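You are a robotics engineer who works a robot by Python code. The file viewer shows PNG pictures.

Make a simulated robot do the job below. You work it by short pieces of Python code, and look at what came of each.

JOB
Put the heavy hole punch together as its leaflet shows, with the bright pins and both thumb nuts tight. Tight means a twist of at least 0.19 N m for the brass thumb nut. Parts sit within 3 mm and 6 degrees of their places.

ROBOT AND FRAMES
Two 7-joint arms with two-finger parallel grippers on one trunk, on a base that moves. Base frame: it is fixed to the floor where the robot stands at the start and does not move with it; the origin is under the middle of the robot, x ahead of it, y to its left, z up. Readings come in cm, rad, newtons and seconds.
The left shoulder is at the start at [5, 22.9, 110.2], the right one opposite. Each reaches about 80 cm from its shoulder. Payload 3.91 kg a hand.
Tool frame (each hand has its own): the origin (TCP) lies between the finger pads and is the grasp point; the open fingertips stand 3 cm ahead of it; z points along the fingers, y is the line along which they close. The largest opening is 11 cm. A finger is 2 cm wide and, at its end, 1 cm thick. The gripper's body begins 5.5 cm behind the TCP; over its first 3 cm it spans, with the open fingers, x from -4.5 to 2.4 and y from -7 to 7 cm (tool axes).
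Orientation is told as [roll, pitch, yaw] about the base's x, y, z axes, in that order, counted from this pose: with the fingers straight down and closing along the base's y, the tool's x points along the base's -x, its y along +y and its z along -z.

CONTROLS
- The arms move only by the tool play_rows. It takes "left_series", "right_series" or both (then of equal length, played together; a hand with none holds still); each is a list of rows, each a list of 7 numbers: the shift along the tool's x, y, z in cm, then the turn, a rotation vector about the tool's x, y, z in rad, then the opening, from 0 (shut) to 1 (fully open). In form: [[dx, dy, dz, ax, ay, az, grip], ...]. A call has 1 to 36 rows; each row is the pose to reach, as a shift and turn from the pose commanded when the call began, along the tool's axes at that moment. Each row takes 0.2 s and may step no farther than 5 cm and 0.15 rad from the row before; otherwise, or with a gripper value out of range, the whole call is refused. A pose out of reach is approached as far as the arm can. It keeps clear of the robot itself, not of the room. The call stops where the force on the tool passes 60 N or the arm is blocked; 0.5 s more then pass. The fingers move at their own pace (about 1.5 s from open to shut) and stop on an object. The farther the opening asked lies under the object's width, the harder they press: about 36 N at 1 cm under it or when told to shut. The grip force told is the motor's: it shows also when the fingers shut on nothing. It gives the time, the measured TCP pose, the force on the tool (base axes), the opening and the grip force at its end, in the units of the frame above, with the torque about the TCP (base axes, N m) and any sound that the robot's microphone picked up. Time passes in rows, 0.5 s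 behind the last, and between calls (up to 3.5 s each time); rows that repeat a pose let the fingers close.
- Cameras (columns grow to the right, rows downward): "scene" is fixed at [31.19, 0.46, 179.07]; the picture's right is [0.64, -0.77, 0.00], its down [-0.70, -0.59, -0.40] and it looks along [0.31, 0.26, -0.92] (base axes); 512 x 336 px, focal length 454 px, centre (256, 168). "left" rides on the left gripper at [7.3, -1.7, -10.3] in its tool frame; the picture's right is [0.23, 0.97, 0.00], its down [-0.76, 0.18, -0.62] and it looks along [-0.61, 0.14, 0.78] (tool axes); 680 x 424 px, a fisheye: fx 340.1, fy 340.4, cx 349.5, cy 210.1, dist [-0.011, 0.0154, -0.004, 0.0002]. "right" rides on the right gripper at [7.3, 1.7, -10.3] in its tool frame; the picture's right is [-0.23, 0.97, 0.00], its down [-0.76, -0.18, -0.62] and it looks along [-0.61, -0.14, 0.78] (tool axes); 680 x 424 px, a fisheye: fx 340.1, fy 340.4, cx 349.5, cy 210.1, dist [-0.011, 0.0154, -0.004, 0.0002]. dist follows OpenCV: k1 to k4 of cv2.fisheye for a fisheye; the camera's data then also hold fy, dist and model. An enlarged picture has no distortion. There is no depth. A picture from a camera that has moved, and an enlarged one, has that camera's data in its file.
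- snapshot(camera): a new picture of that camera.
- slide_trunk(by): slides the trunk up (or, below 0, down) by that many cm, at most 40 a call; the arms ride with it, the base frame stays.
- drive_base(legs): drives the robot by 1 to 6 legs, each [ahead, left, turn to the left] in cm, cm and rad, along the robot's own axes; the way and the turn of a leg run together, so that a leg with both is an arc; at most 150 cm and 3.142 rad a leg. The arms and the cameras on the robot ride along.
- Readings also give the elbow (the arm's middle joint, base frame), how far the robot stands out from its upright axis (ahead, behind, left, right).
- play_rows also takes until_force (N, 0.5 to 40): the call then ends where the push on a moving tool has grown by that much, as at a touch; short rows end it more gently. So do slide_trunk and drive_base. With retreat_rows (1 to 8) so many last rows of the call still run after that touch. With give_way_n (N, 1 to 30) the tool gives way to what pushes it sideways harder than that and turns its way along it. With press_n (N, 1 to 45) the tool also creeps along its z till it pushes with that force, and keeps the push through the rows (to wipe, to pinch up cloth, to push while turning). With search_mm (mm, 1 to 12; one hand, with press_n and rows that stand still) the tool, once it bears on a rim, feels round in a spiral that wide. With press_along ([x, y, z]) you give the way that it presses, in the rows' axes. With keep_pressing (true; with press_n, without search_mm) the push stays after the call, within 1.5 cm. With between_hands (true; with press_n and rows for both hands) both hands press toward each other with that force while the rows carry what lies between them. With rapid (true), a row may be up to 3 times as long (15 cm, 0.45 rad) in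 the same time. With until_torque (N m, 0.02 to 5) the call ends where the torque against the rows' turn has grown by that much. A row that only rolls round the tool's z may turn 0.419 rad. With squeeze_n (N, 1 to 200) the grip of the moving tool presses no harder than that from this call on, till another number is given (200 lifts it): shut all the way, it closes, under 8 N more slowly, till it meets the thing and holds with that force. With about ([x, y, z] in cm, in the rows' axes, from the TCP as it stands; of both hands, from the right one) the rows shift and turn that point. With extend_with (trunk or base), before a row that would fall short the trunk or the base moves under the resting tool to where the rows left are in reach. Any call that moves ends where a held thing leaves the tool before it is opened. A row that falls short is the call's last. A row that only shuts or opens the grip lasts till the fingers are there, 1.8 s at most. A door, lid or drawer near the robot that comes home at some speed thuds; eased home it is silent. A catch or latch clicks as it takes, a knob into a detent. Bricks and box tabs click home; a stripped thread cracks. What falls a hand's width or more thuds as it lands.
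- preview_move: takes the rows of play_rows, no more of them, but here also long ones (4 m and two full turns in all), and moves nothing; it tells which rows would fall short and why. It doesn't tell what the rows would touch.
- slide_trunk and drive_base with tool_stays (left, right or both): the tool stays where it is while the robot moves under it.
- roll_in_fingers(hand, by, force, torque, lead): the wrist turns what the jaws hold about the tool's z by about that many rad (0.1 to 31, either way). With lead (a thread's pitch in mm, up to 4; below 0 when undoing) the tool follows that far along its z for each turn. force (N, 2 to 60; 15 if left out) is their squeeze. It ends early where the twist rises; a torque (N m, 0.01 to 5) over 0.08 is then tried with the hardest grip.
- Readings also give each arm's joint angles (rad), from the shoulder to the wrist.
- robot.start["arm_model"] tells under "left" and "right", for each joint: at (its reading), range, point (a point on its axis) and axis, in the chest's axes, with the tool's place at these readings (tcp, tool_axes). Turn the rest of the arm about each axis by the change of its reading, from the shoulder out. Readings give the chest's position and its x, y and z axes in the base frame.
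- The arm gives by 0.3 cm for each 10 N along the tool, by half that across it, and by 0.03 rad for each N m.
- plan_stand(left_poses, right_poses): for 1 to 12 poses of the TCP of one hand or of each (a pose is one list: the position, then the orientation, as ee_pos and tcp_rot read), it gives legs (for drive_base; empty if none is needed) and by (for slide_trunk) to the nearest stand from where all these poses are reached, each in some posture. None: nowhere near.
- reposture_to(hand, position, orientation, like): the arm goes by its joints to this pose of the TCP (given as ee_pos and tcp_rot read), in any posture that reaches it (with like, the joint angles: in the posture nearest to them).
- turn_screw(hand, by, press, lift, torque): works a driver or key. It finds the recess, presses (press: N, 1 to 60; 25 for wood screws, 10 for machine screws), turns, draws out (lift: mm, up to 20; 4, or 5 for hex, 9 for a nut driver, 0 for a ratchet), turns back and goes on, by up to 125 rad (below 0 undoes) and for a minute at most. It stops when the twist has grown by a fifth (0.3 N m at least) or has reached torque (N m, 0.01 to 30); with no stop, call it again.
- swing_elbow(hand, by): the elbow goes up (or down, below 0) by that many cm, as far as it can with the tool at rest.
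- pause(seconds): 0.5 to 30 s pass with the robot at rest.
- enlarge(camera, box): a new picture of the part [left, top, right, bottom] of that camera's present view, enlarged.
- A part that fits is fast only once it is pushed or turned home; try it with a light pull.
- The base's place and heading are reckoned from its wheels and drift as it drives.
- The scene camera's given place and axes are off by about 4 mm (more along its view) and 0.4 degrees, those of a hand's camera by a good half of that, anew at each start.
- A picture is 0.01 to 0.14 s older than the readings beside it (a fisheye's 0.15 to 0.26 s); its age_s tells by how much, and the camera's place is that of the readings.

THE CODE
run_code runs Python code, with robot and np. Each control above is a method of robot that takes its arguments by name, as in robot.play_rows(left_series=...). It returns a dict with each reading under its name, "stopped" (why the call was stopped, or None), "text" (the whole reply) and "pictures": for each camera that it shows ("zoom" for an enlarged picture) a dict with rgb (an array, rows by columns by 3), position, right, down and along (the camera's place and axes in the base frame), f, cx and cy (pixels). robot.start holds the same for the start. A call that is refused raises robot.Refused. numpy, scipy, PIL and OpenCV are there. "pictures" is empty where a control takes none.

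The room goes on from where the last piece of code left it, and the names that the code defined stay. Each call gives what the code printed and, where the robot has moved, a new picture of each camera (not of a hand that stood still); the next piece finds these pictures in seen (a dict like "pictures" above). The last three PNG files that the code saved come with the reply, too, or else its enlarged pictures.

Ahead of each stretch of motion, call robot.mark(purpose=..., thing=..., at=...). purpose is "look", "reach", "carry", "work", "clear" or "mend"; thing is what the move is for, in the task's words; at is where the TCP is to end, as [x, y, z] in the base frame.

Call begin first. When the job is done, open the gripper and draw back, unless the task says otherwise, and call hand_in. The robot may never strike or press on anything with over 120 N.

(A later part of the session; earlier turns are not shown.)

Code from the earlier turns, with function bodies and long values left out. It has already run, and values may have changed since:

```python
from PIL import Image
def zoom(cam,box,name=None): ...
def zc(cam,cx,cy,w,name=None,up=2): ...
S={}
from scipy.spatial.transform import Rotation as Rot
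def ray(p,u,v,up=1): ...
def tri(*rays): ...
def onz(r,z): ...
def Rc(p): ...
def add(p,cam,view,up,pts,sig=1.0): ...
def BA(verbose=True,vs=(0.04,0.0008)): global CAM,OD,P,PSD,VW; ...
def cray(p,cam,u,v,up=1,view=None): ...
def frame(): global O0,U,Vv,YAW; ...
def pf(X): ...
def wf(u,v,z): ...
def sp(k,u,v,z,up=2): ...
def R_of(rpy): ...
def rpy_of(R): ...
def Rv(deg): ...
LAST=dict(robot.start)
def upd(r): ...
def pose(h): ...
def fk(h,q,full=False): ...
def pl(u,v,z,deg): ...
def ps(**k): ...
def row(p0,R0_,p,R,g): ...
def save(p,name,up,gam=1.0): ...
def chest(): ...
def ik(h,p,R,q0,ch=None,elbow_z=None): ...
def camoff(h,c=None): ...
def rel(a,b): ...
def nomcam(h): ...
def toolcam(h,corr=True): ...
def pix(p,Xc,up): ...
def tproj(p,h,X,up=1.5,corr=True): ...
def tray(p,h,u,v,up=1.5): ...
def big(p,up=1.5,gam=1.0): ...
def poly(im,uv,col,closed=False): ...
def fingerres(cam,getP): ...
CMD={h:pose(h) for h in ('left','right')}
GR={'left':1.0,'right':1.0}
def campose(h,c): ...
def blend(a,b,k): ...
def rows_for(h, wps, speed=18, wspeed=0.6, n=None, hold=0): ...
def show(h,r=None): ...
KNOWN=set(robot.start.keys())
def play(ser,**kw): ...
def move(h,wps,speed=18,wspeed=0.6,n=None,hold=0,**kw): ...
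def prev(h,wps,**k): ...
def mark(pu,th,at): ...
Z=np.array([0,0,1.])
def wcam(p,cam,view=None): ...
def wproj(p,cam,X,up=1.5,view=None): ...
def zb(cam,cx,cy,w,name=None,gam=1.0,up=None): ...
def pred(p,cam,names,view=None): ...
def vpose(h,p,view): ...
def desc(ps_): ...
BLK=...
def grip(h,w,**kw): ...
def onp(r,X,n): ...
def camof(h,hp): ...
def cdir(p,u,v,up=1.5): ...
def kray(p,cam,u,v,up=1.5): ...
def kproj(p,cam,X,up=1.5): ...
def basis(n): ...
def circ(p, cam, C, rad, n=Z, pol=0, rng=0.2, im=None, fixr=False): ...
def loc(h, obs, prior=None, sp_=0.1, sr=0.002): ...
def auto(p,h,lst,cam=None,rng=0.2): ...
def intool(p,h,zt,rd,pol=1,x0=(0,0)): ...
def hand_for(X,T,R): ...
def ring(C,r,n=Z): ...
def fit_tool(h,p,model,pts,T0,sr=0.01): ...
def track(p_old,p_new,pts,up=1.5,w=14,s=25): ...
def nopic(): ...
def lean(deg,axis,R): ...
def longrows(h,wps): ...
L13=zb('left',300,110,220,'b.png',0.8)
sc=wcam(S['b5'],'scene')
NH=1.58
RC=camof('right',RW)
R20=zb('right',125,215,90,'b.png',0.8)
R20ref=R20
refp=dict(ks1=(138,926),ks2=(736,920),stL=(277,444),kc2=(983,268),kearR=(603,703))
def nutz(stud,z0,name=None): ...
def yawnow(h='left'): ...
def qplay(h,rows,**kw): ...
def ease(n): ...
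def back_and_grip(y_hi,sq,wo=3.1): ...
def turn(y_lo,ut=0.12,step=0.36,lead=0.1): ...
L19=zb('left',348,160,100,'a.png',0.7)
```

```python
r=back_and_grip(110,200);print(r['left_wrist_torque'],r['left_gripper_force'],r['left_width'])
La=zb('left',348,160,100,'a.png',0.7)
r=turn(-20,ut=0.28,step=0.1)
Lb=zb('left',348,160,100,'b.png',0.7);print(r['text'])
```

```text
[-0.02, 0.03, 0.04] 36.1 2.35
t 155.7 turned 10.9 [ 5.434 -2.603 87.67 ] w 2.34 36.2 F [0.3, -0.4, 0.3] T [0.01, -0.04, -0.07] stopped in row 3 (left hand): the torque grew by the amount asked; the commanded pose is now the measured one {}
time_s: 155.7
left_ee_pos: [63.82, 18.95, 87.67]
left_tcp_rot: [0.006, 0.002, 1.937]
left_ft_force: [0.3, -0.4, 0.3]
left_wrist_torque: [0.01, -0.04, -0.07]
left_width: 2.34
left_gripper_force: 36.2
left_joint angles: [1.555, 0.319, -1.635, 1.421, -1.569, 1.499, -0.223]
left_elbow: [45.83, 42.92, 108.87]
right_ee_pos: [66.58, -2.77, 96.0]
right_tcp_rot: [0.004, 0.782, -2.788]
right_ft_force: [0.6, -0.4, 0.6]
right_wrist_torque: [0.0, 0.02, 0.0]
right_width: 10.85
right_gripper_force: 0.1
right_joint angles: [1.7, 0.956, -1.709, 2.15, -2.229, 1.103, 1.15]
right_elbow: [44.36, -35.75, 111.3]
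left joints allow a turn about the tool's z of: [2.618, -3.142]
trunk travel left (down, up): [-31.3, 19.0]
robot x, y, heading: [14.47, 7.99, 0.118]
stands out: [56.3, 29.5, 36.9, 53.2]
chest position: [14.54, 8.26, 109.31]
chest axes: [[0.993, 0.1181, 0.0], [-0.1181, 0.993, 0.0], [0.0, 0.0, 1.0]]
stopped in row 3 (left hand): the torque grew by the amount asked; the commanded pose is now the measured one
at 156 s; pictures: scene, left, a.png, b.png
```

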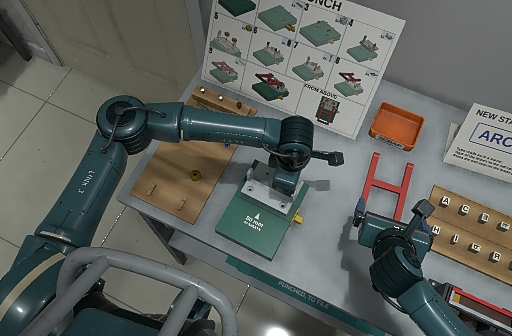

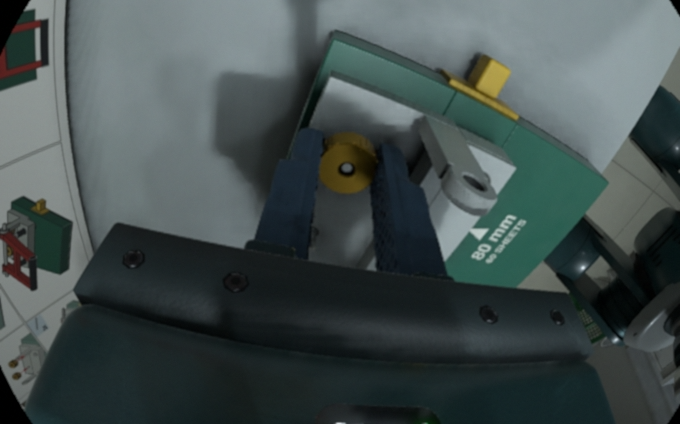

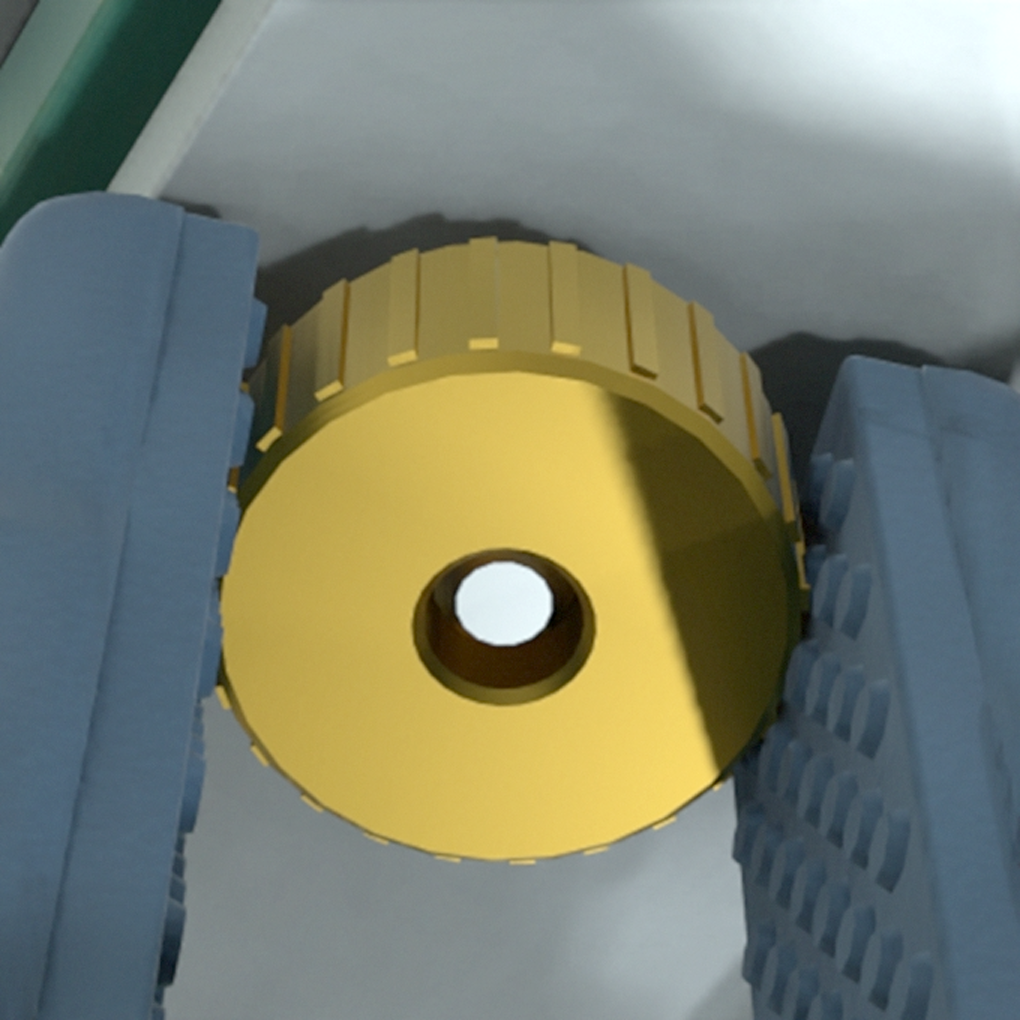

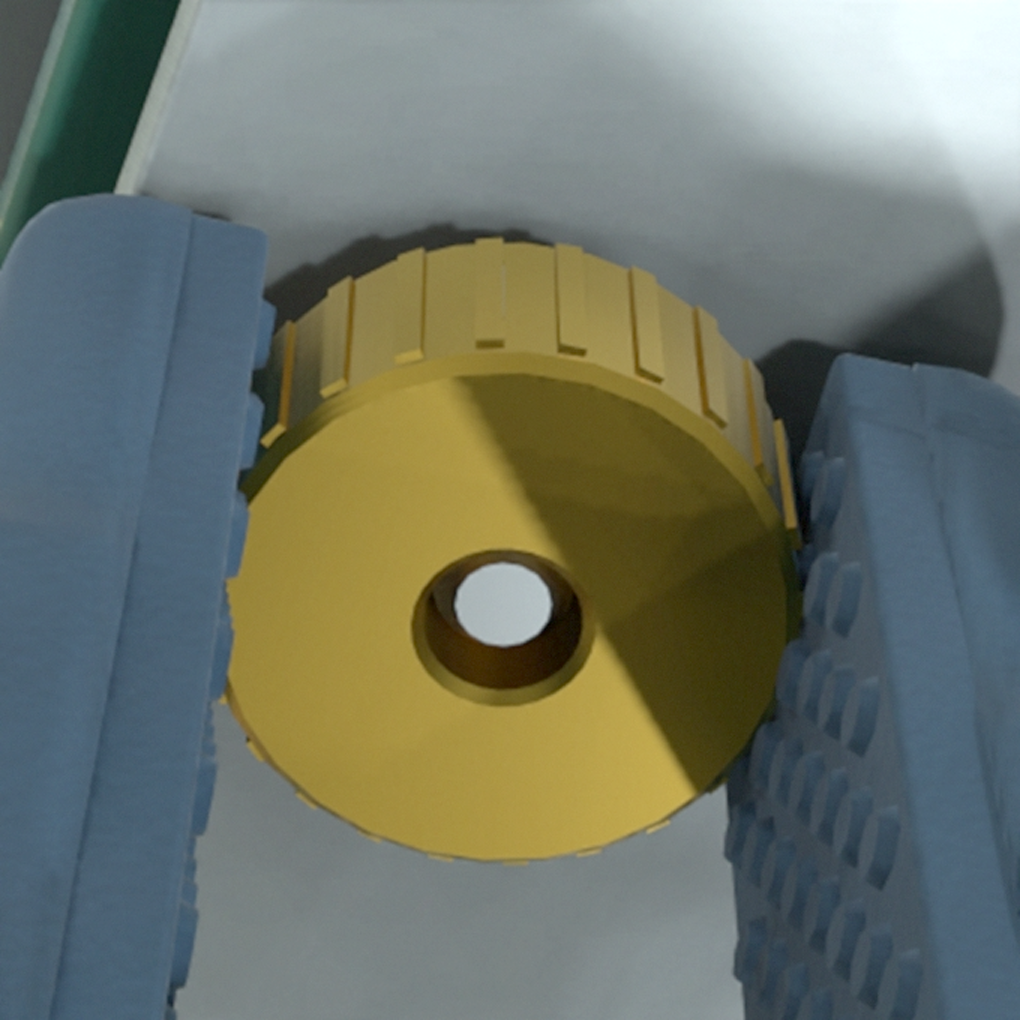

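```python
r=qplay('left',[[0,0,0,0,0,0.02,0]]+[[0,0,0,0,0,0.04,0]]*2,until_torque=0.5);print(r['left_wrist_torque'],r['stopped'],yawnow(),r['left_width'],{k:v for k,v in r.items() if k not in KNOWN})
Lc=zb('left',348,160,100,'b.png',0.7)
```

```text
[0.02, 0.03, 0.4] None 97.39 2.34 {"left joints allow a turn about the tool's z of": [2.618, -3.142]}
at 157 s; pictures: scene, b.png
```

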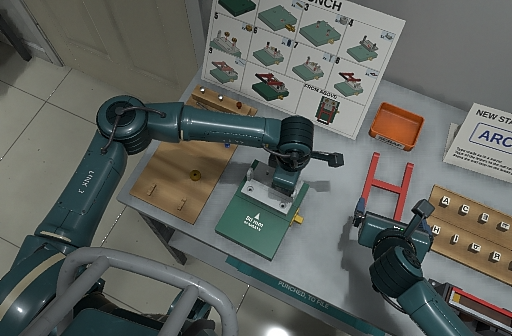

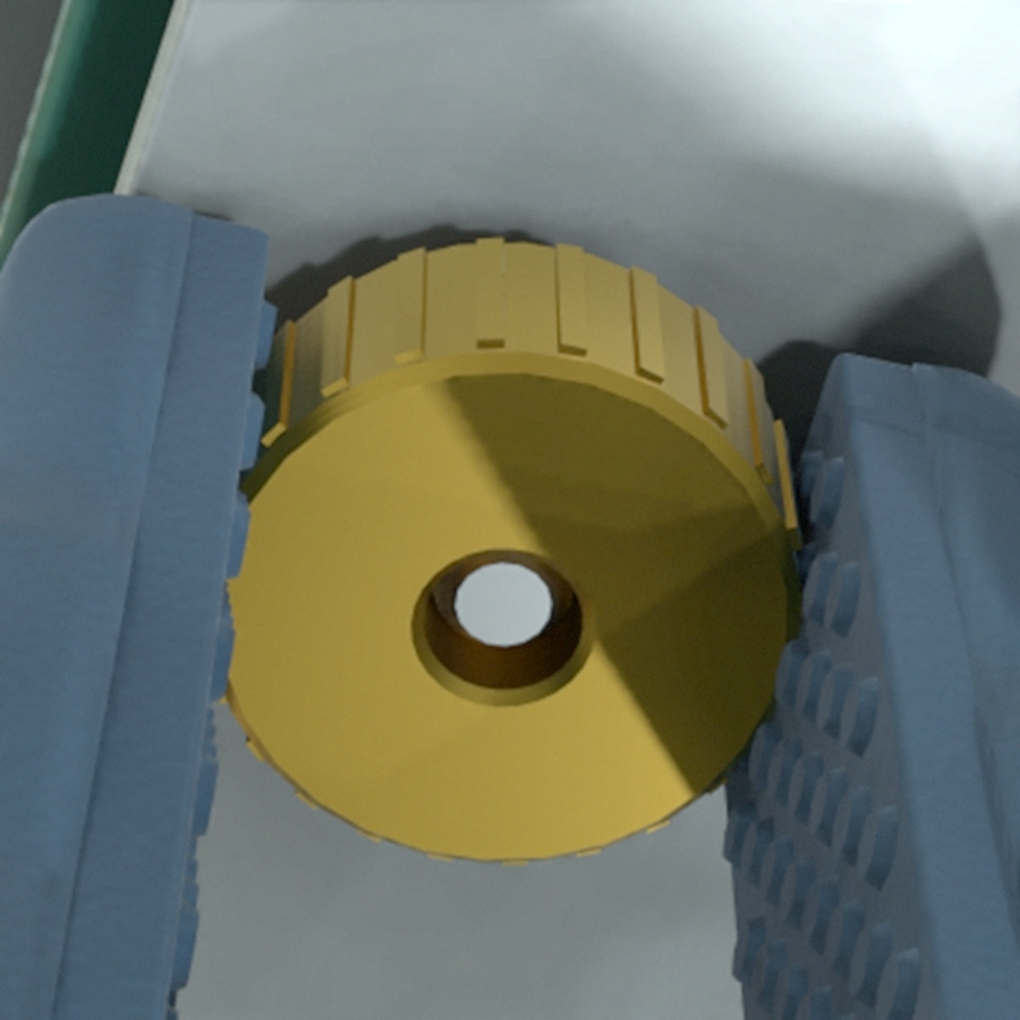

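```python
CMD['left']=blend(pose('left'),campose('left',Lc),0.5);CMD['left']=(wf(5.61,-2.62,87.6),CMD['left'][1])
mark('clear','brass thumb nut',wf(5.6,-2.6,94))
r=grip('left',3.4)
gN=P['nutB']+Z*(3.1-1.0)
mark('reach','brass thumb nut',gN)
r=move('left',[(wf(5.7,-2.5,94),),(wf(1,10,94),Rv(150),3.8),(gN+Z*2.6,Rv(190),3.8)],speed=14)
S['b6']=zb('scene',276,188,85,'a.png')
sc=wcam(S['b6'],'scene')
for n in ('ks1','ks2'): print(n,pf(P[n]),pf(circ(S['b6'],sc,P[n],0.77,pol=1,rng=0.4)[0]))
L13=zb('left',400,135,270,'b.png',0.8)
d=auto(L13,'left',[('nutB',.37,1)],rng=0.3);pred(L13,'left',['sprA','sprB','bdFR'])
```

```text
left meas [ 5.434 -2.603 87.67 ] rot [ 0.29  0.06 96.93] cmd [ 5.61 -2.62 87.6 ] w 3.41 gf 0.1 F [0.4, -0.2, 0.5] T [-0.02, 0.01, -0.01] q [1.555, 0.319, -1.635, 1.421, -1.569, 1.499, -0.262]
stopped: None {'left_mean force': [-0.27, -0.05, 0.06], 'right_mean force': [0.0, -0.01, -0.02], "left joints allow a turn about the tool's z of": [2.618, -3.142]} chest z [14.54, 8.26, 109.31]
Traceback (most recent call last):
  File "code70", line 6, in <module>
    r=move('left',[(wf(5.7,-2.5,94),),(wf(1,10,94),Rv(150),3.8),(gN+Z*2.6,Rv(190),3.8)],speed=14)
  File "code22", line 57, in move
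    def move(h,wps,speed=18,wspeed=0.6,n=None,hold=0,**kw): return play({h:rows_for(h,wps,speed,wspeed,n,hold)},**kw)
                                                                   ~~~~^^^^^^^^^^^^^^^^^^^^^^^^^^^^^^^^^^^^^^^^^^^^^^
  File "code22", line 48, in play
    r=upd(robot.play_rows(**{h+'_series':v for h,v in ser.items()},**kw))
          ~~~~~~~~~~~~~~~^^^^^^^^^^^^^^^^^^^^^^^^^^^^^^^^^^^^^^^^^^^^^^^
Refused: row 9 steps farther than a row can; nothing moved
at 157 s; pictures: scene, left
```

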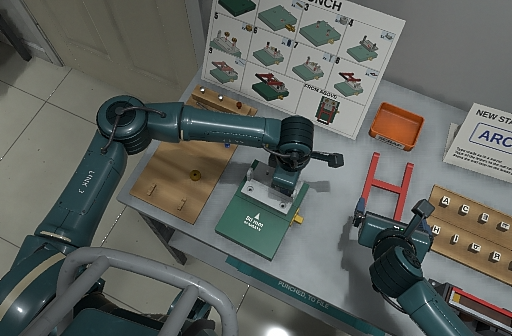

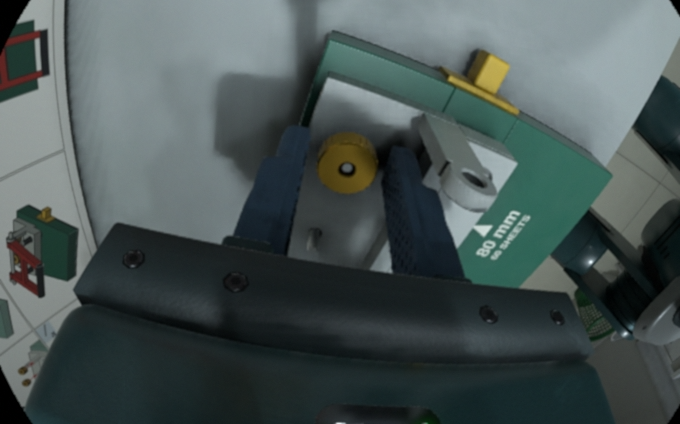

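```python
_rf=rows_for
def rows_for(h,wps,speed=18,wspeed=0.6,n=None,hold=0):
    rows=_rf(h,wps,speed,wspeed,n,hold)
    while True:
        Q=np.vstack([np.zeros(7),rows]);dp=np.linalg.norm(np.diff(Q[:,:3],axis=0),axis=1).max();Rr_=Rot.from_rotvec(Q[:,3:6]);da=(Rr_[:-1].inv()*Rr_[1:]).magnitude().max()
        if (dp<4.9 and da<0.147) or len(rows)>=36: return rows
        rows=_rf(h,wps,speed,wspeed,len(rows)-hold+1,hold)
r=move('left',[(wf(5.7,-2.5,94),),(wf(1,10,94),Rv(125),3.8),(gN+Z*2.6,Rv(140),3.8)],speed=14)
S['b6']=zb('scene',276,188,85,'a.png')
sc=wcam(S['b6'],'scene')
for n in ('ks1','ks2'): print(n,pf(P[n]),pf(circ(S['b6'],sc,P[n],0.77,pol=1,rng=0.4)[0]))
L13=zb('left',400,135,270,'b.png',0.8)
d=auto(L13,'left',[('nutB',.37,1)],rng=0.3);pred(L13,'left',['sprA','sprB','bdFR'])
```

```text
left meas [-1.594 17.512 86.82 ] rot [  0.06  -0.06 139.67] cmd [-1.703 17.456 86.853] w 3.72 gf 0.0 F [0.0, -0.4, 0.8] T [0.02, -0.02, 0.01] q [1.56, 1.009, -1.672, 1.988, -1.62, 1.47, 0.365]
stopped: None {"left joints allow a turn about the tool's z of": [3.316, -2.618]} chest z [14.54, 8.25, 109.3]
ks1 [-0.01   3.988 85.364] [-0.001  3.977 85.364]
ks2 [-0.021 -4.01  85.371] [-0.017 -4.017 85.371]
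  nutB [-0.014  0.01   0.   ] 0.363 70 [299.6 620.6]
{'sprA': (-599, 427), 'sprB': (16, -405), 'bdFR': (735, 862)}
at 160 s; pictures: scene, left, a.png, b.png
```

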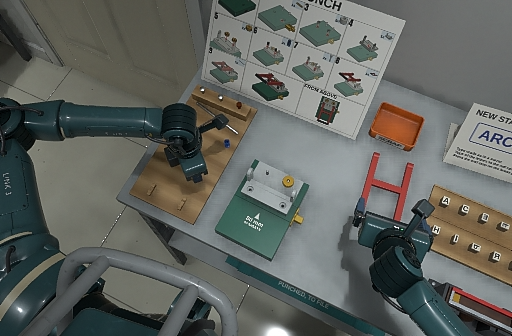

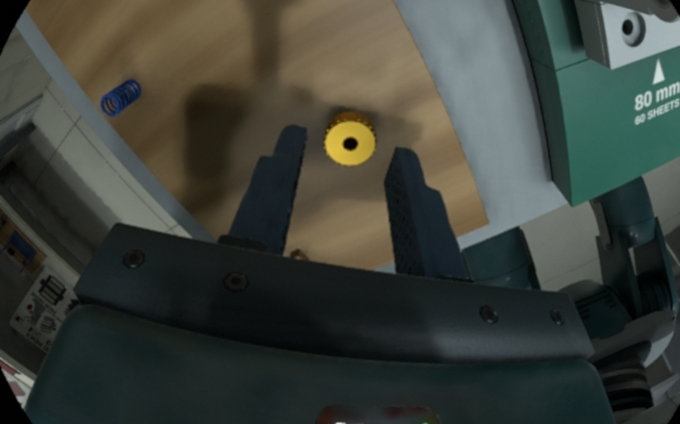

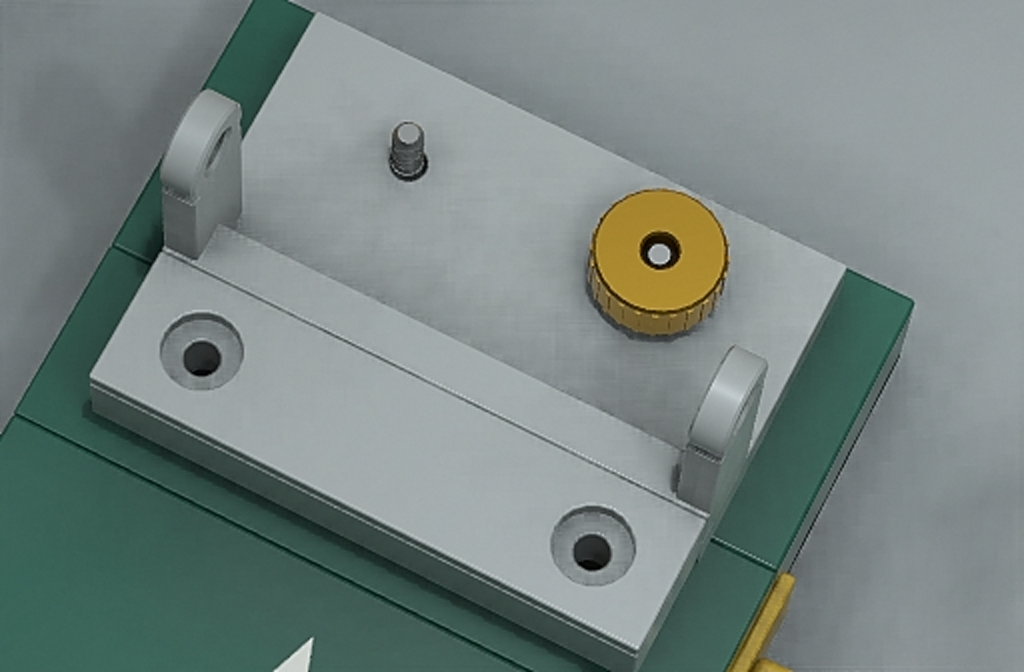

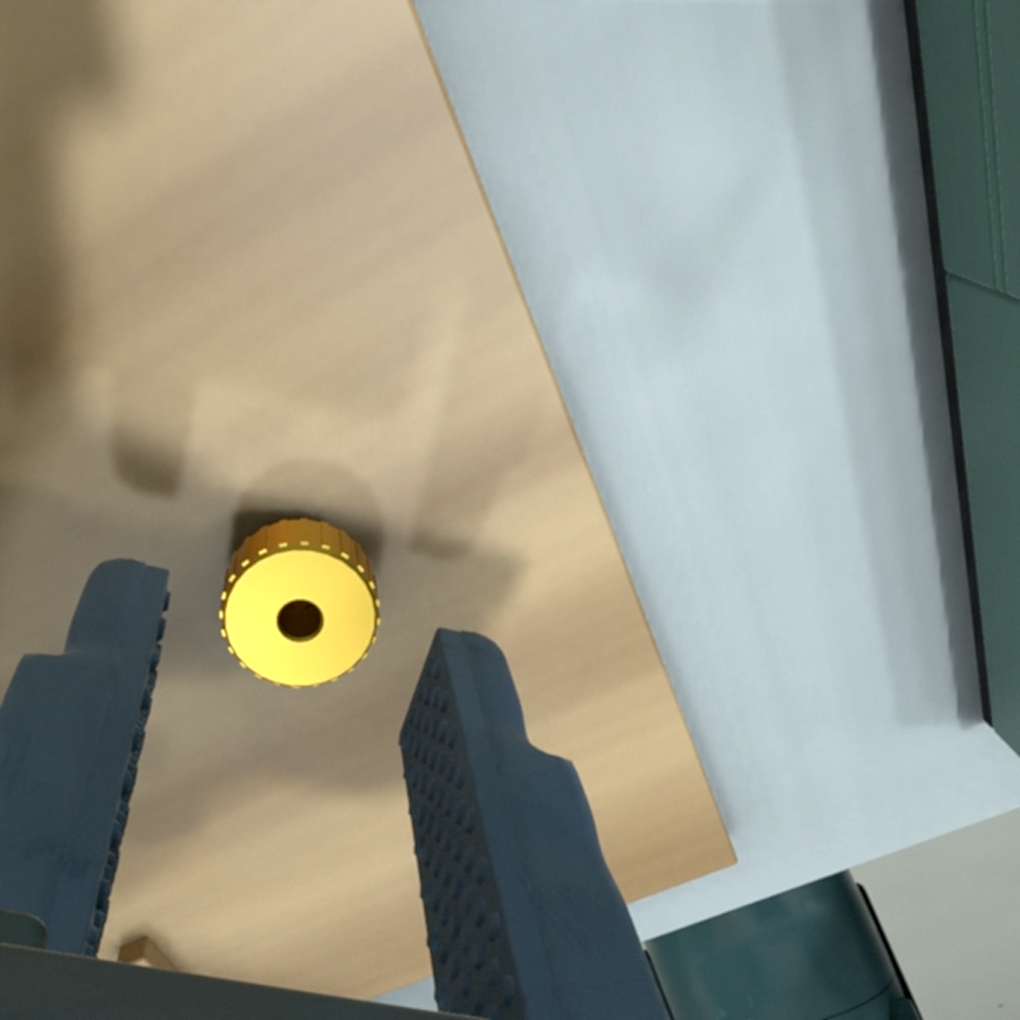

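```python
for n in list(BLK)+['earR']: P['k'+n]=P['k'+n]+0.008*U-0.012*Vv
d['bdFR']=(737,861)
a=loc('left',[(L13,d)])
CMD['left']=(a[0],blend(CMD['left'],a,0.5)[1])
r=move('left',[(gN,Rv(140))],speed=6)
r=grip('left',0,squeeze_n=15)
L15=zb('left',400,135,270)
nT=intool(L15,'left',2.1,.37)
assert 2.3<LAST['left_width']<2.8
tg=hand_for(P['stL']+Z*NH,nT,Rv(192))
mark('carry','brass thumb nut',tg-Z)
r=move('left',[(gN+Z*6,),(wf(3.5,9,94),Rv(175)),(tg+Z*4.3,Rv(192)),(tg+Z*0.6,Rv(192))],speed=14)
L16=zb('left',360,150,300,'a.png',0.8);pred(L16,'left',['ks1','ks2','kf1','kf2','kc1','kc2','BR','BL','lnRL','lnFL','tri'])
R21=zb('right',110,215,100,'b.png',0.8)
```

```text
loc (array([-1.453, 17.479, 86.785]), array([  0.09,   0.01, 139.78])) res [0.9 1.1] cmd [-1.703 17.456 86.853]
left meas [-1.873 17.693 84.2  ] rot [  0.06  -0.06 139.67] cmd [-1.703 17.456 84.253] w 3.72 gf 0.0 F [-0.4, -0.3, 0.3] T [0.0, -0.02, 0.0] q [1.508, 1.007, -1.695, 1.986, -1.672, 1.421, 0.37]
stopped: None {"left joints allow a turn about the tool's z of": [3.316, -2.618]} chest z [14.53, 8.26, 109.3]
left meas [-1.871 17.703 84.19 ] rot [  0.06  -0.06 139.67] cmd [-1.703 17.456 84.253] w 2.35 gf 13.2 F [0.0, 0.9, 0.6] T [-0.01, -0.01, -0.01] q [1.508, 1.007, -1.695, 1.984, -1.672, 1.421, 0.37]
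stopped: None {'left_mean force': [-0.09, 0.03, 0.2], 'right_mean force': [-0.04, -0.22, 0.02], "left joints allow a turn about the tool's z of": [3.316, -2.618]} chest z [14.54, 8.25, 109.3]
in tool [-0.01   0.001  2.1  ] 0.367 71
left meas [ 5.387  2.668 89.49 ] rot [   0.06   -0.23 -168.46] cmd [ 5.643  2.588 89.589] w 2.34 gf 13.0 F [-0.5, -0.1, 0.1] T [0.03, -0.02, -0.01] q [1.621, 0.476, -1.649, 1.545, -1.52, 1.517, 1.353]
stopped: None {"left joints allow a turn about the tool's z of": [4.363, -1.571]} chest z [14.68, 8.28, 108.58]
{'ks1': (286, 750), 'ks2': (632, 866), 'kf1': (192, 773), 'kf2': (660, 922), 'kc1': (348, 332), 'kc2': (898, 586), 'BR': (943, 567), 'BL': (279, 254), 'lnRL': (192, 554), 'lnFL': (150, 696), 'tri': (416, 825)}
at 166 s; pictures: scene, left, a.png, b.png
```

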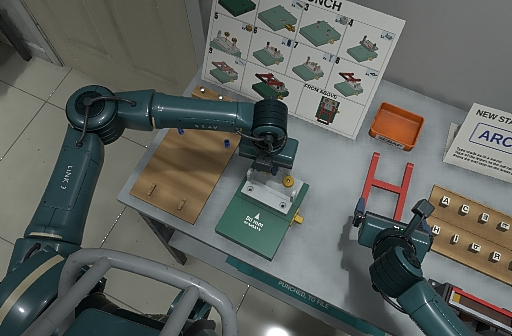

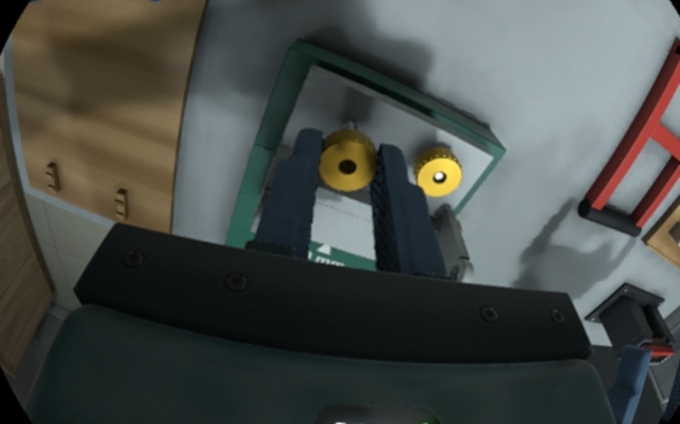

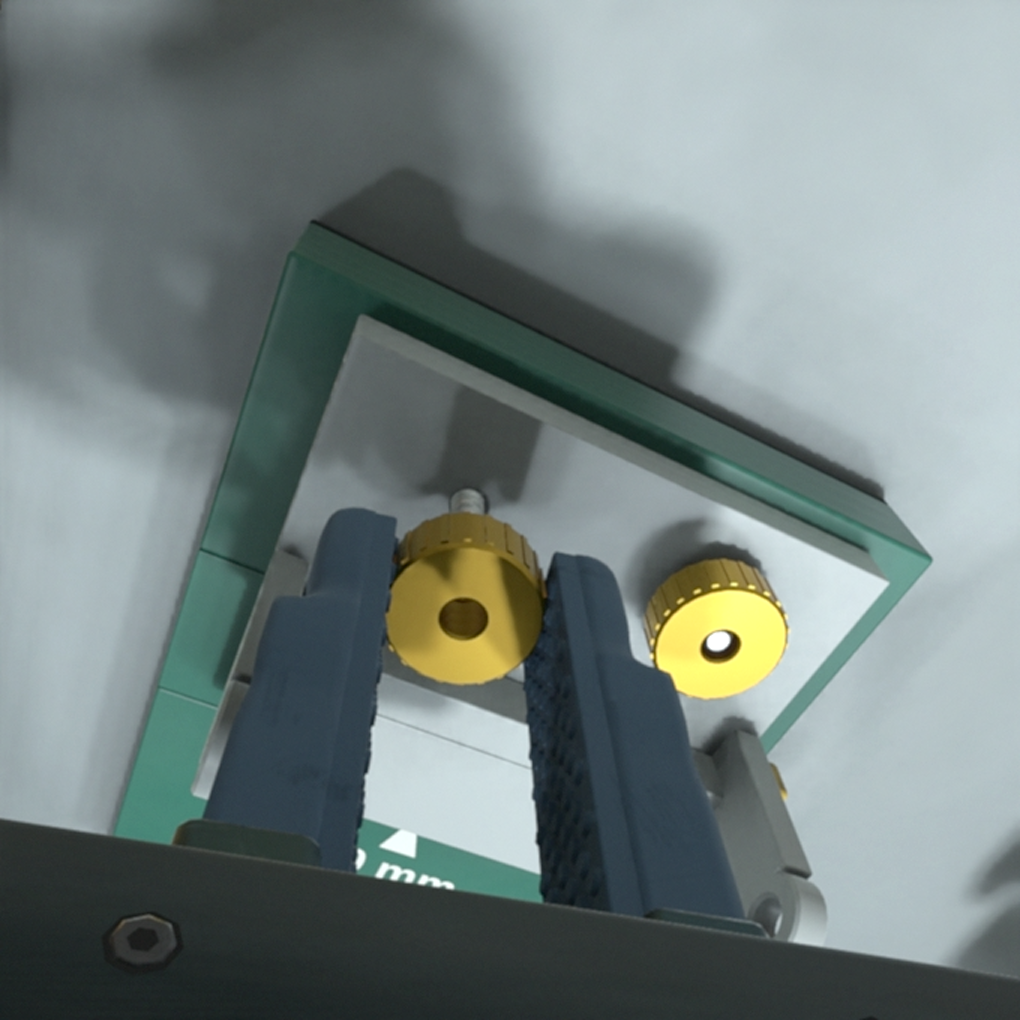

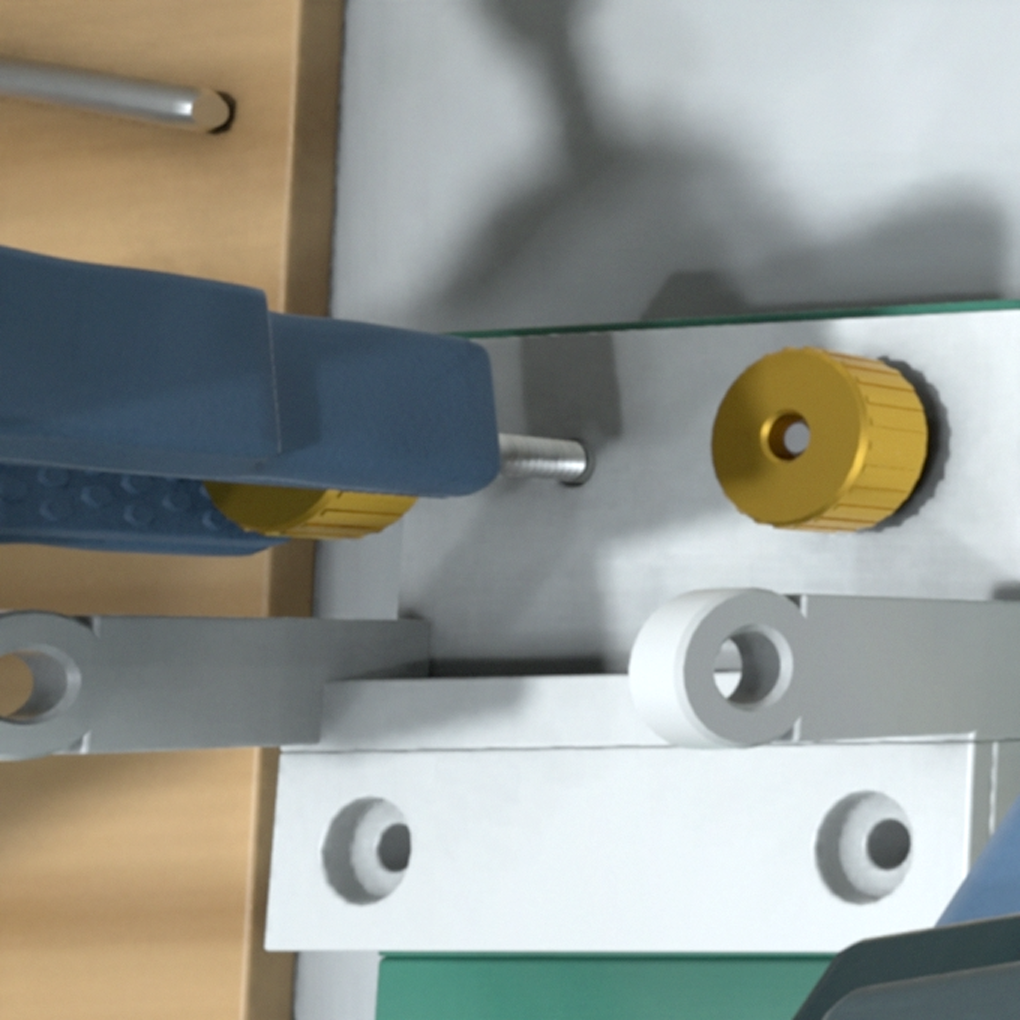

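```python
pts=dict(BL=(290,250),BR=(933,561),kc2=(889,583),kc1=(355,330),lnRL=(200,549),lnFL=(158,687),stR=(719,641),triL=(380,848),triR=(416,857),kh1=(469,507))
a=loc('left',[(L16,pts)],sp_=0.3)
nT=intool(L16,'left',nT[2],.37,x0=nT[:2]);print('nut top',pf(a[0]+a[1]@nT),'stud',pf(P['stL']))
im=big(R21,1.5,0.8);poly(im,kproj(R21,RC,ring(a[0]+a[1]@nT,1.27)),(255,0,0));poly(im,kproj(R21,RC,ring(a[0]+a[1]@nT-Z*1.05,1.3)),(255,0,0));poly(im,kproj(R21,RC,ring(P['stR']+Z*.2,1.27)),(255,0,0));poly(im,kproj(R21,RC,ring(P['stR']-Z*.85,1.3)),(255,0,0));Image.fromarray(im[300:600]).save('a.png')
```

```text
loc (array([ 5.52 ,  2.645, 90.058]), array([   0.04,   -0.14, -168.22])) res [3.  1.4 1.4 0.5 0.4 0.4 0.3 1.7 1.3 2. ] cmd [ 5.643  2.588 89.589]
in tool [-0.01  -0.001  2.1  ] 0.372 72
nut top [ 5.505  2.642 87.958] stud [ 5.633  2.585 85.309]
at 166 s; pictures: a.png
```

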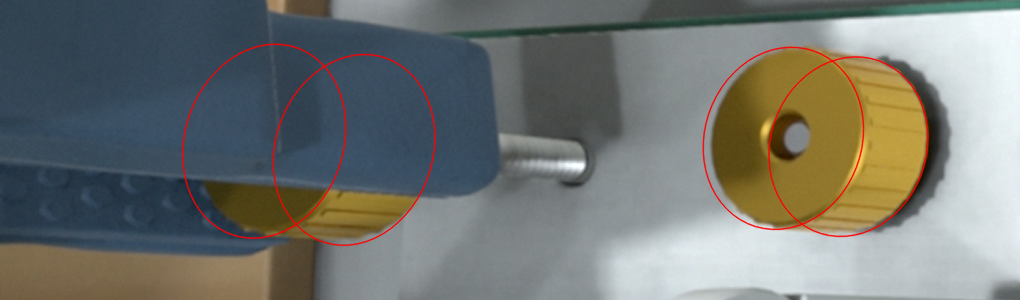

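```python
CMD['left']=(a[0]-0.15*Z,blend(CMD['left'],a,0.5)[1]);c0=CMD['left'][0]+0.11*U-0.05*Vv
r=move('left',[(c0-0.3*Z,),(c0-2.3*Z,)],speed=1.0,until_force=5)
L19=zb('left',360,150,300,'a.png',0.8);pts2=track(L16,L19,pts,s=45);a=loc('left',[(L19,pts2)],prior=pose('left'),sp_=0.5)
nT2=intool(L19,'left',nT[2],.37,x0=nT[:2]);print('nut top',pf(a[0]+a[1]@nT2))
R21=zb('right',110,215,100);im=big(R21,1.5,0.8)
for z in (85.86,84.81): poly(im,kproj(R21,RC,ring(wf(5.62,2.59,z),1.28)),(255,0,0))
Image.fromarray(im[300:600]).save('b.png')
```

```text
left meas [ 5.665  2.528 88.89 ] rot [   0.06   -0.23 -168.46] cmd [ 5.665  2.528 88.89 ] w 2.34 gf 12.9 F [0.0, 1.3, -0.2] T [-0.02, 0.03, 0.03] q [1.609, 0.471, -1.655, 1.536, -1.532, 1.504, 1.349]
stopped: stopped in row 8 (left hand): the force on the tool changed by as much as was asked; the commanded pose now lies on the row's line, as far along as the tool got {"left joints allow a turn about the tool's z of": [4.363, -1.571], 'stopped in row 8 (left hand)': "the force on the tool changed by as much as was asked; the commanded pose now lies on the row's line, as far along as the tool got"} chest z [14.66, 8.29, 108.57]
lost triL
lost triR
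lost kh1
loc (array([ 5.668,  2.568, 88.819]), array([   0.05,   -0.2 , -168.31])) res [3.4 1.2 2.1 1.2 1.2 0.8 1.4] cmd [ 5.665  2.528 88.89 ]
in tool [-0.013 -0.002  2.1  ] 0.369 72
nut top [ 5.648  2.564 86.719]
at 168 s; pictures: scene, left, a.png, b.png
```

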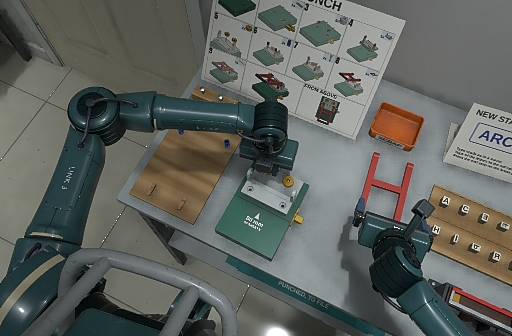

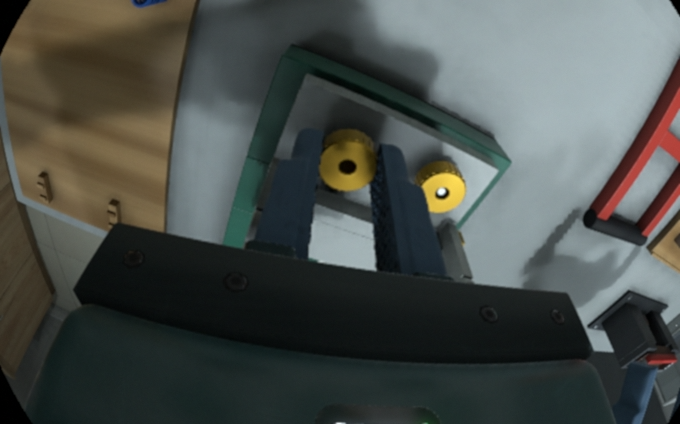

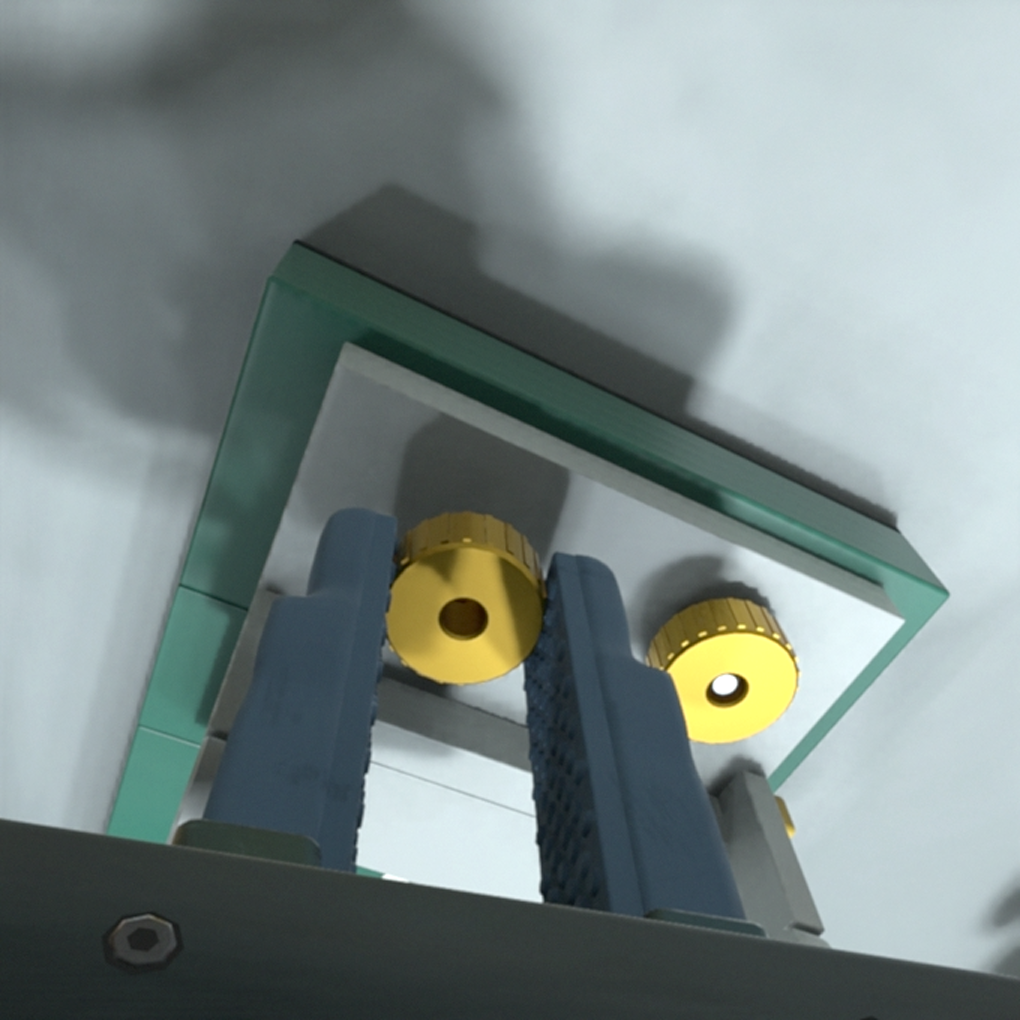

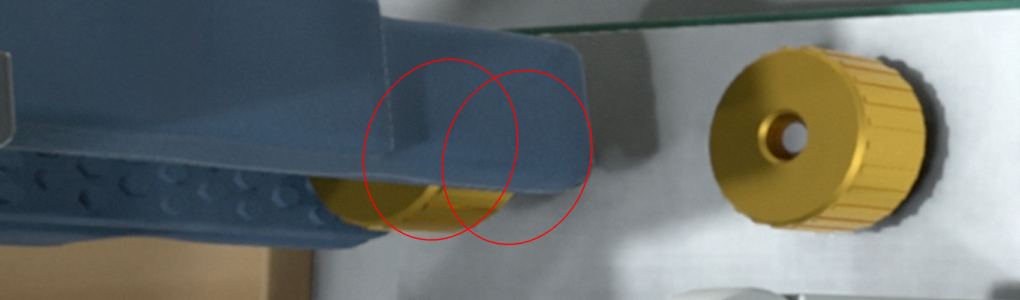

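```python
CMD['left']=a;c0=a[0]-0.035*U+0.045*Vv
r=move('left',[(c0,),(c0-1.3*Z,)],speed=0.8,until_force=6)
L20=zb('left',360,150,300);pts3=track(L19,L20,pts2,s=45);a=loc('left',[(L20,pts3)],prior=pose('left'),sp_=0.5)
nT2=intool(L20,'left',nT[2],.37,x0=nT[:2]);print('nut top',pf(a[0]+a[1]@nT2))
La=zb('left',348,160,100,'a.png',0.7,up=1)
```

```text
left meas [ 5.446  2.655 88.03 ] rot [   0.06   -0.17 -168.46] cmd [ 5.446  2.655 88.03 ] w 2.34 gf 13.5 F [0.0, -0.1, 0.7] T [0.03, -0.01, -0.01] q [1.595, 0.475, -1.66, 1.539, -1.543, 1.492, 1.351]
stopped: stopped in row 12 (left hand): the force on the tool changed by as much as was asked; the commanded pose now lies on the row's line, as far along as the tool got {"left joints allow a turn about the tool's z of": [4.363, -1.571], 'stopped in row 12 (left hand)': "the force on the tool changed by as much as was asked; the commanded pose now lies on the row's line, as far along as the tool got"} chest z [14.66, 8.28, 108.57]
loc (array([ 5.579,  2.618, 88.049]), array([   0.06,   -0.13, -168.25])) res [3.5 1.4 2.4 1.8 1.4 0.8 1.9] cmd [ 5.446  2.655 88.03 ]
in tool [-0.009 -0.003  2.1  ] 0.366 60
nut top [ 5.565  2.617 85.949]
at 171 s; pictures: scene, left, a.png
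```

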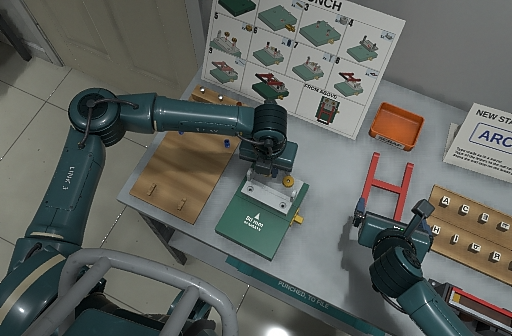

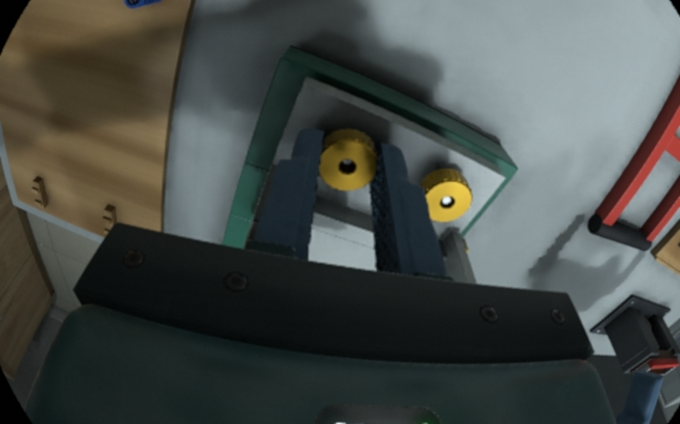

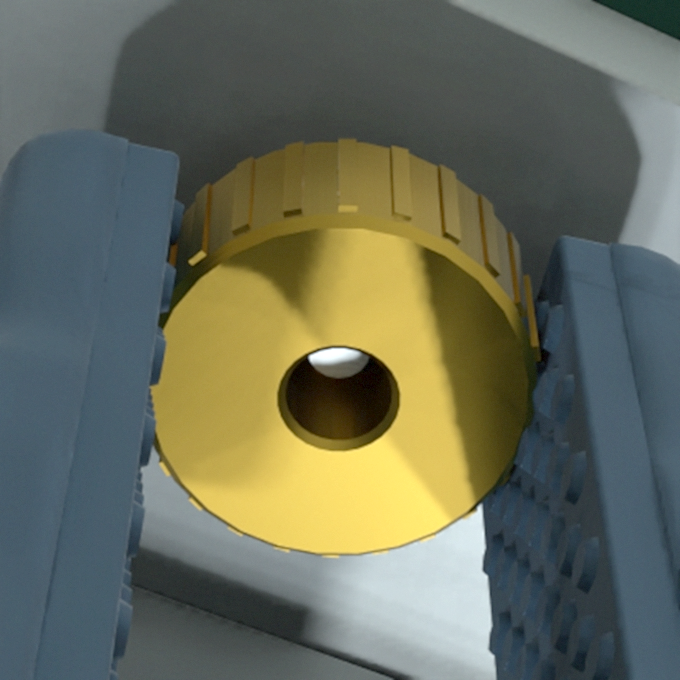

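```python
mark('work','brass thumb nut',a[0]-0.42*Z)
r=turn(70,ut=0.1,step=0.25,lead=0.2)
for i in range(3):
    if r['stopped']: break
    if back_and_grip(199,12)['stopped']: break
    r=turn(70,ut=0.1)
La=zb('left',348,160,100,'a.png',0.7,up=1);print(intool(La,'left',2.1,.37))
```

```text
t 173.6 turned 121.5 [ 5.669  2.65  87.98 ] w 2.34 12.9 F [1.2, 1.7, 3.0] T [0.08, -0.11, 0.05] None {}
t 178.7 turned 130.0 [ 5.506  2.551 87.88 ] w 2.42 9.8 F [0.6, 3.5, 0.1] T [0.07, 0.03, 0.02] None {}
t 183.8 turned 129.0 [ 5.484  2.494 87.86 ] w 2.35 9.9 F [0.7, -0.1, -0.5] T [0.0, 0.01, 0.02] None {}
t 188.9 turned 128.8 [ 5.529  2.71  87.88 ] w 2.43 9.8 F [-0.4, -0.7, 2.5] T [-0.01, 0.03, 0.01] None {}
in tool [-0.034 -0.002  2.1  ] 0.341 57
[-0.034 -0.002  2.1  ]
at 189 s; pictures: scene, left, a.png
```

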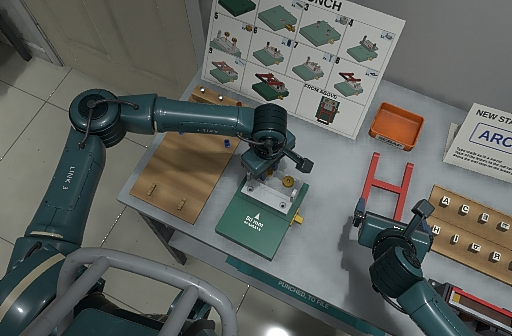

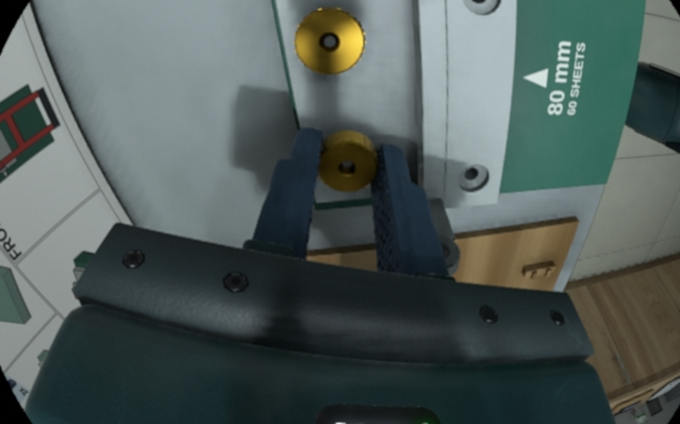

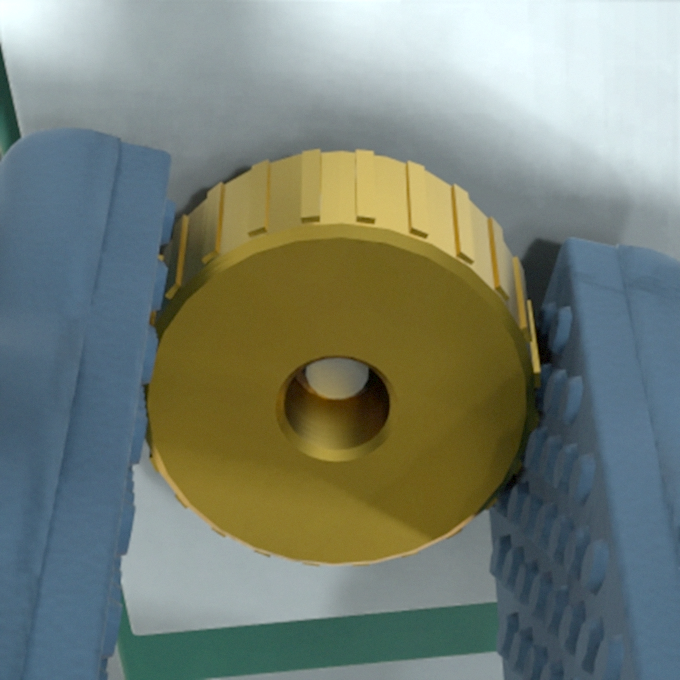

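```python
for i in range(8):
    if back_and_grip(199,12 if i<5 else 18)['stopped']: break
    r=turn(70,ut=0.1,step=0.36 if i<6 else 0.2)
    if r['stopped']: break
La=zb('left',348,160,100,'a.png',0.7,up=1);print(intool(La,'left',2.1,.37),yawnow(),{k:v for k,v in r.items() if k not in KNOWN})
```

```text
t 194.2 turned 129.6 [ 5.423  2.548 87.86 ] w 2.34 10.2 F [-0.7, 0.9, 2.6] T [0.0, 0.02, -0.02] None {}
t 199.5 turned 129.7 [ 5.531  2.719 87.69 ] w 2.41 10.0 F [-0.1, 0.8, 1.5] T [0.0, 0.0, 0.0] None {}
t 204.6 turned 129.6 [ 5.656  2.632 87.69 ] w 2.4 10.1 F [2.7, 1.5, 0.5] T [0.03, -0.02, 0.03] None {}
t 209.7 turned 129.0 [ 5.585  2.637 87.69 ] w 2.41 10.0 F [2.3, 1.3, 0.8] T [0.02, 0.0, -0.04] None {}
t 214.8 turned 129.1 [ 5.733  2.565 87.56 ] w 2.41 9.9 F [0.2, 2.4, -0.1] T [0.07, 0.02, 0.02] None {}
t 219.7 turned 129.2 [ 5.526  2.598 87.59 ] w 2.31 16.2 F [-0.1, 3.7, 1.5] T [-0.01, -0.05, 0.04] None {}
t 225.7 turned 129.2 [ 5.648  2.695 87.5  ] w 2.42 16.6 F [-0.3, 3.1, -0.3] T [0.13, 0.11, 0.05] None {}
t 230.6 turned 51.8 [ 5.568  2.507 87.6  ] w 2.35 15.7 F [-0.8, 0.6, 0.4] T [0.02, 0.01, -0.09] stopped in row 7 (left hand): the torque grew by the amount asked; the commanded pose is now the measured one {}
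in tool [-0.087  0.014  2.1  ] 0.385 72
[-0.087  0.014  2.1  ] 147.35 {"left joints allow a turn about the tool's z of": [3.491, -2.443], 'stopped in row 7 (left hand)': 'the torque grew by the amount asked; the commanded pose is now the measured one'}
at 231 s; pictures: scene, left, a.png
```

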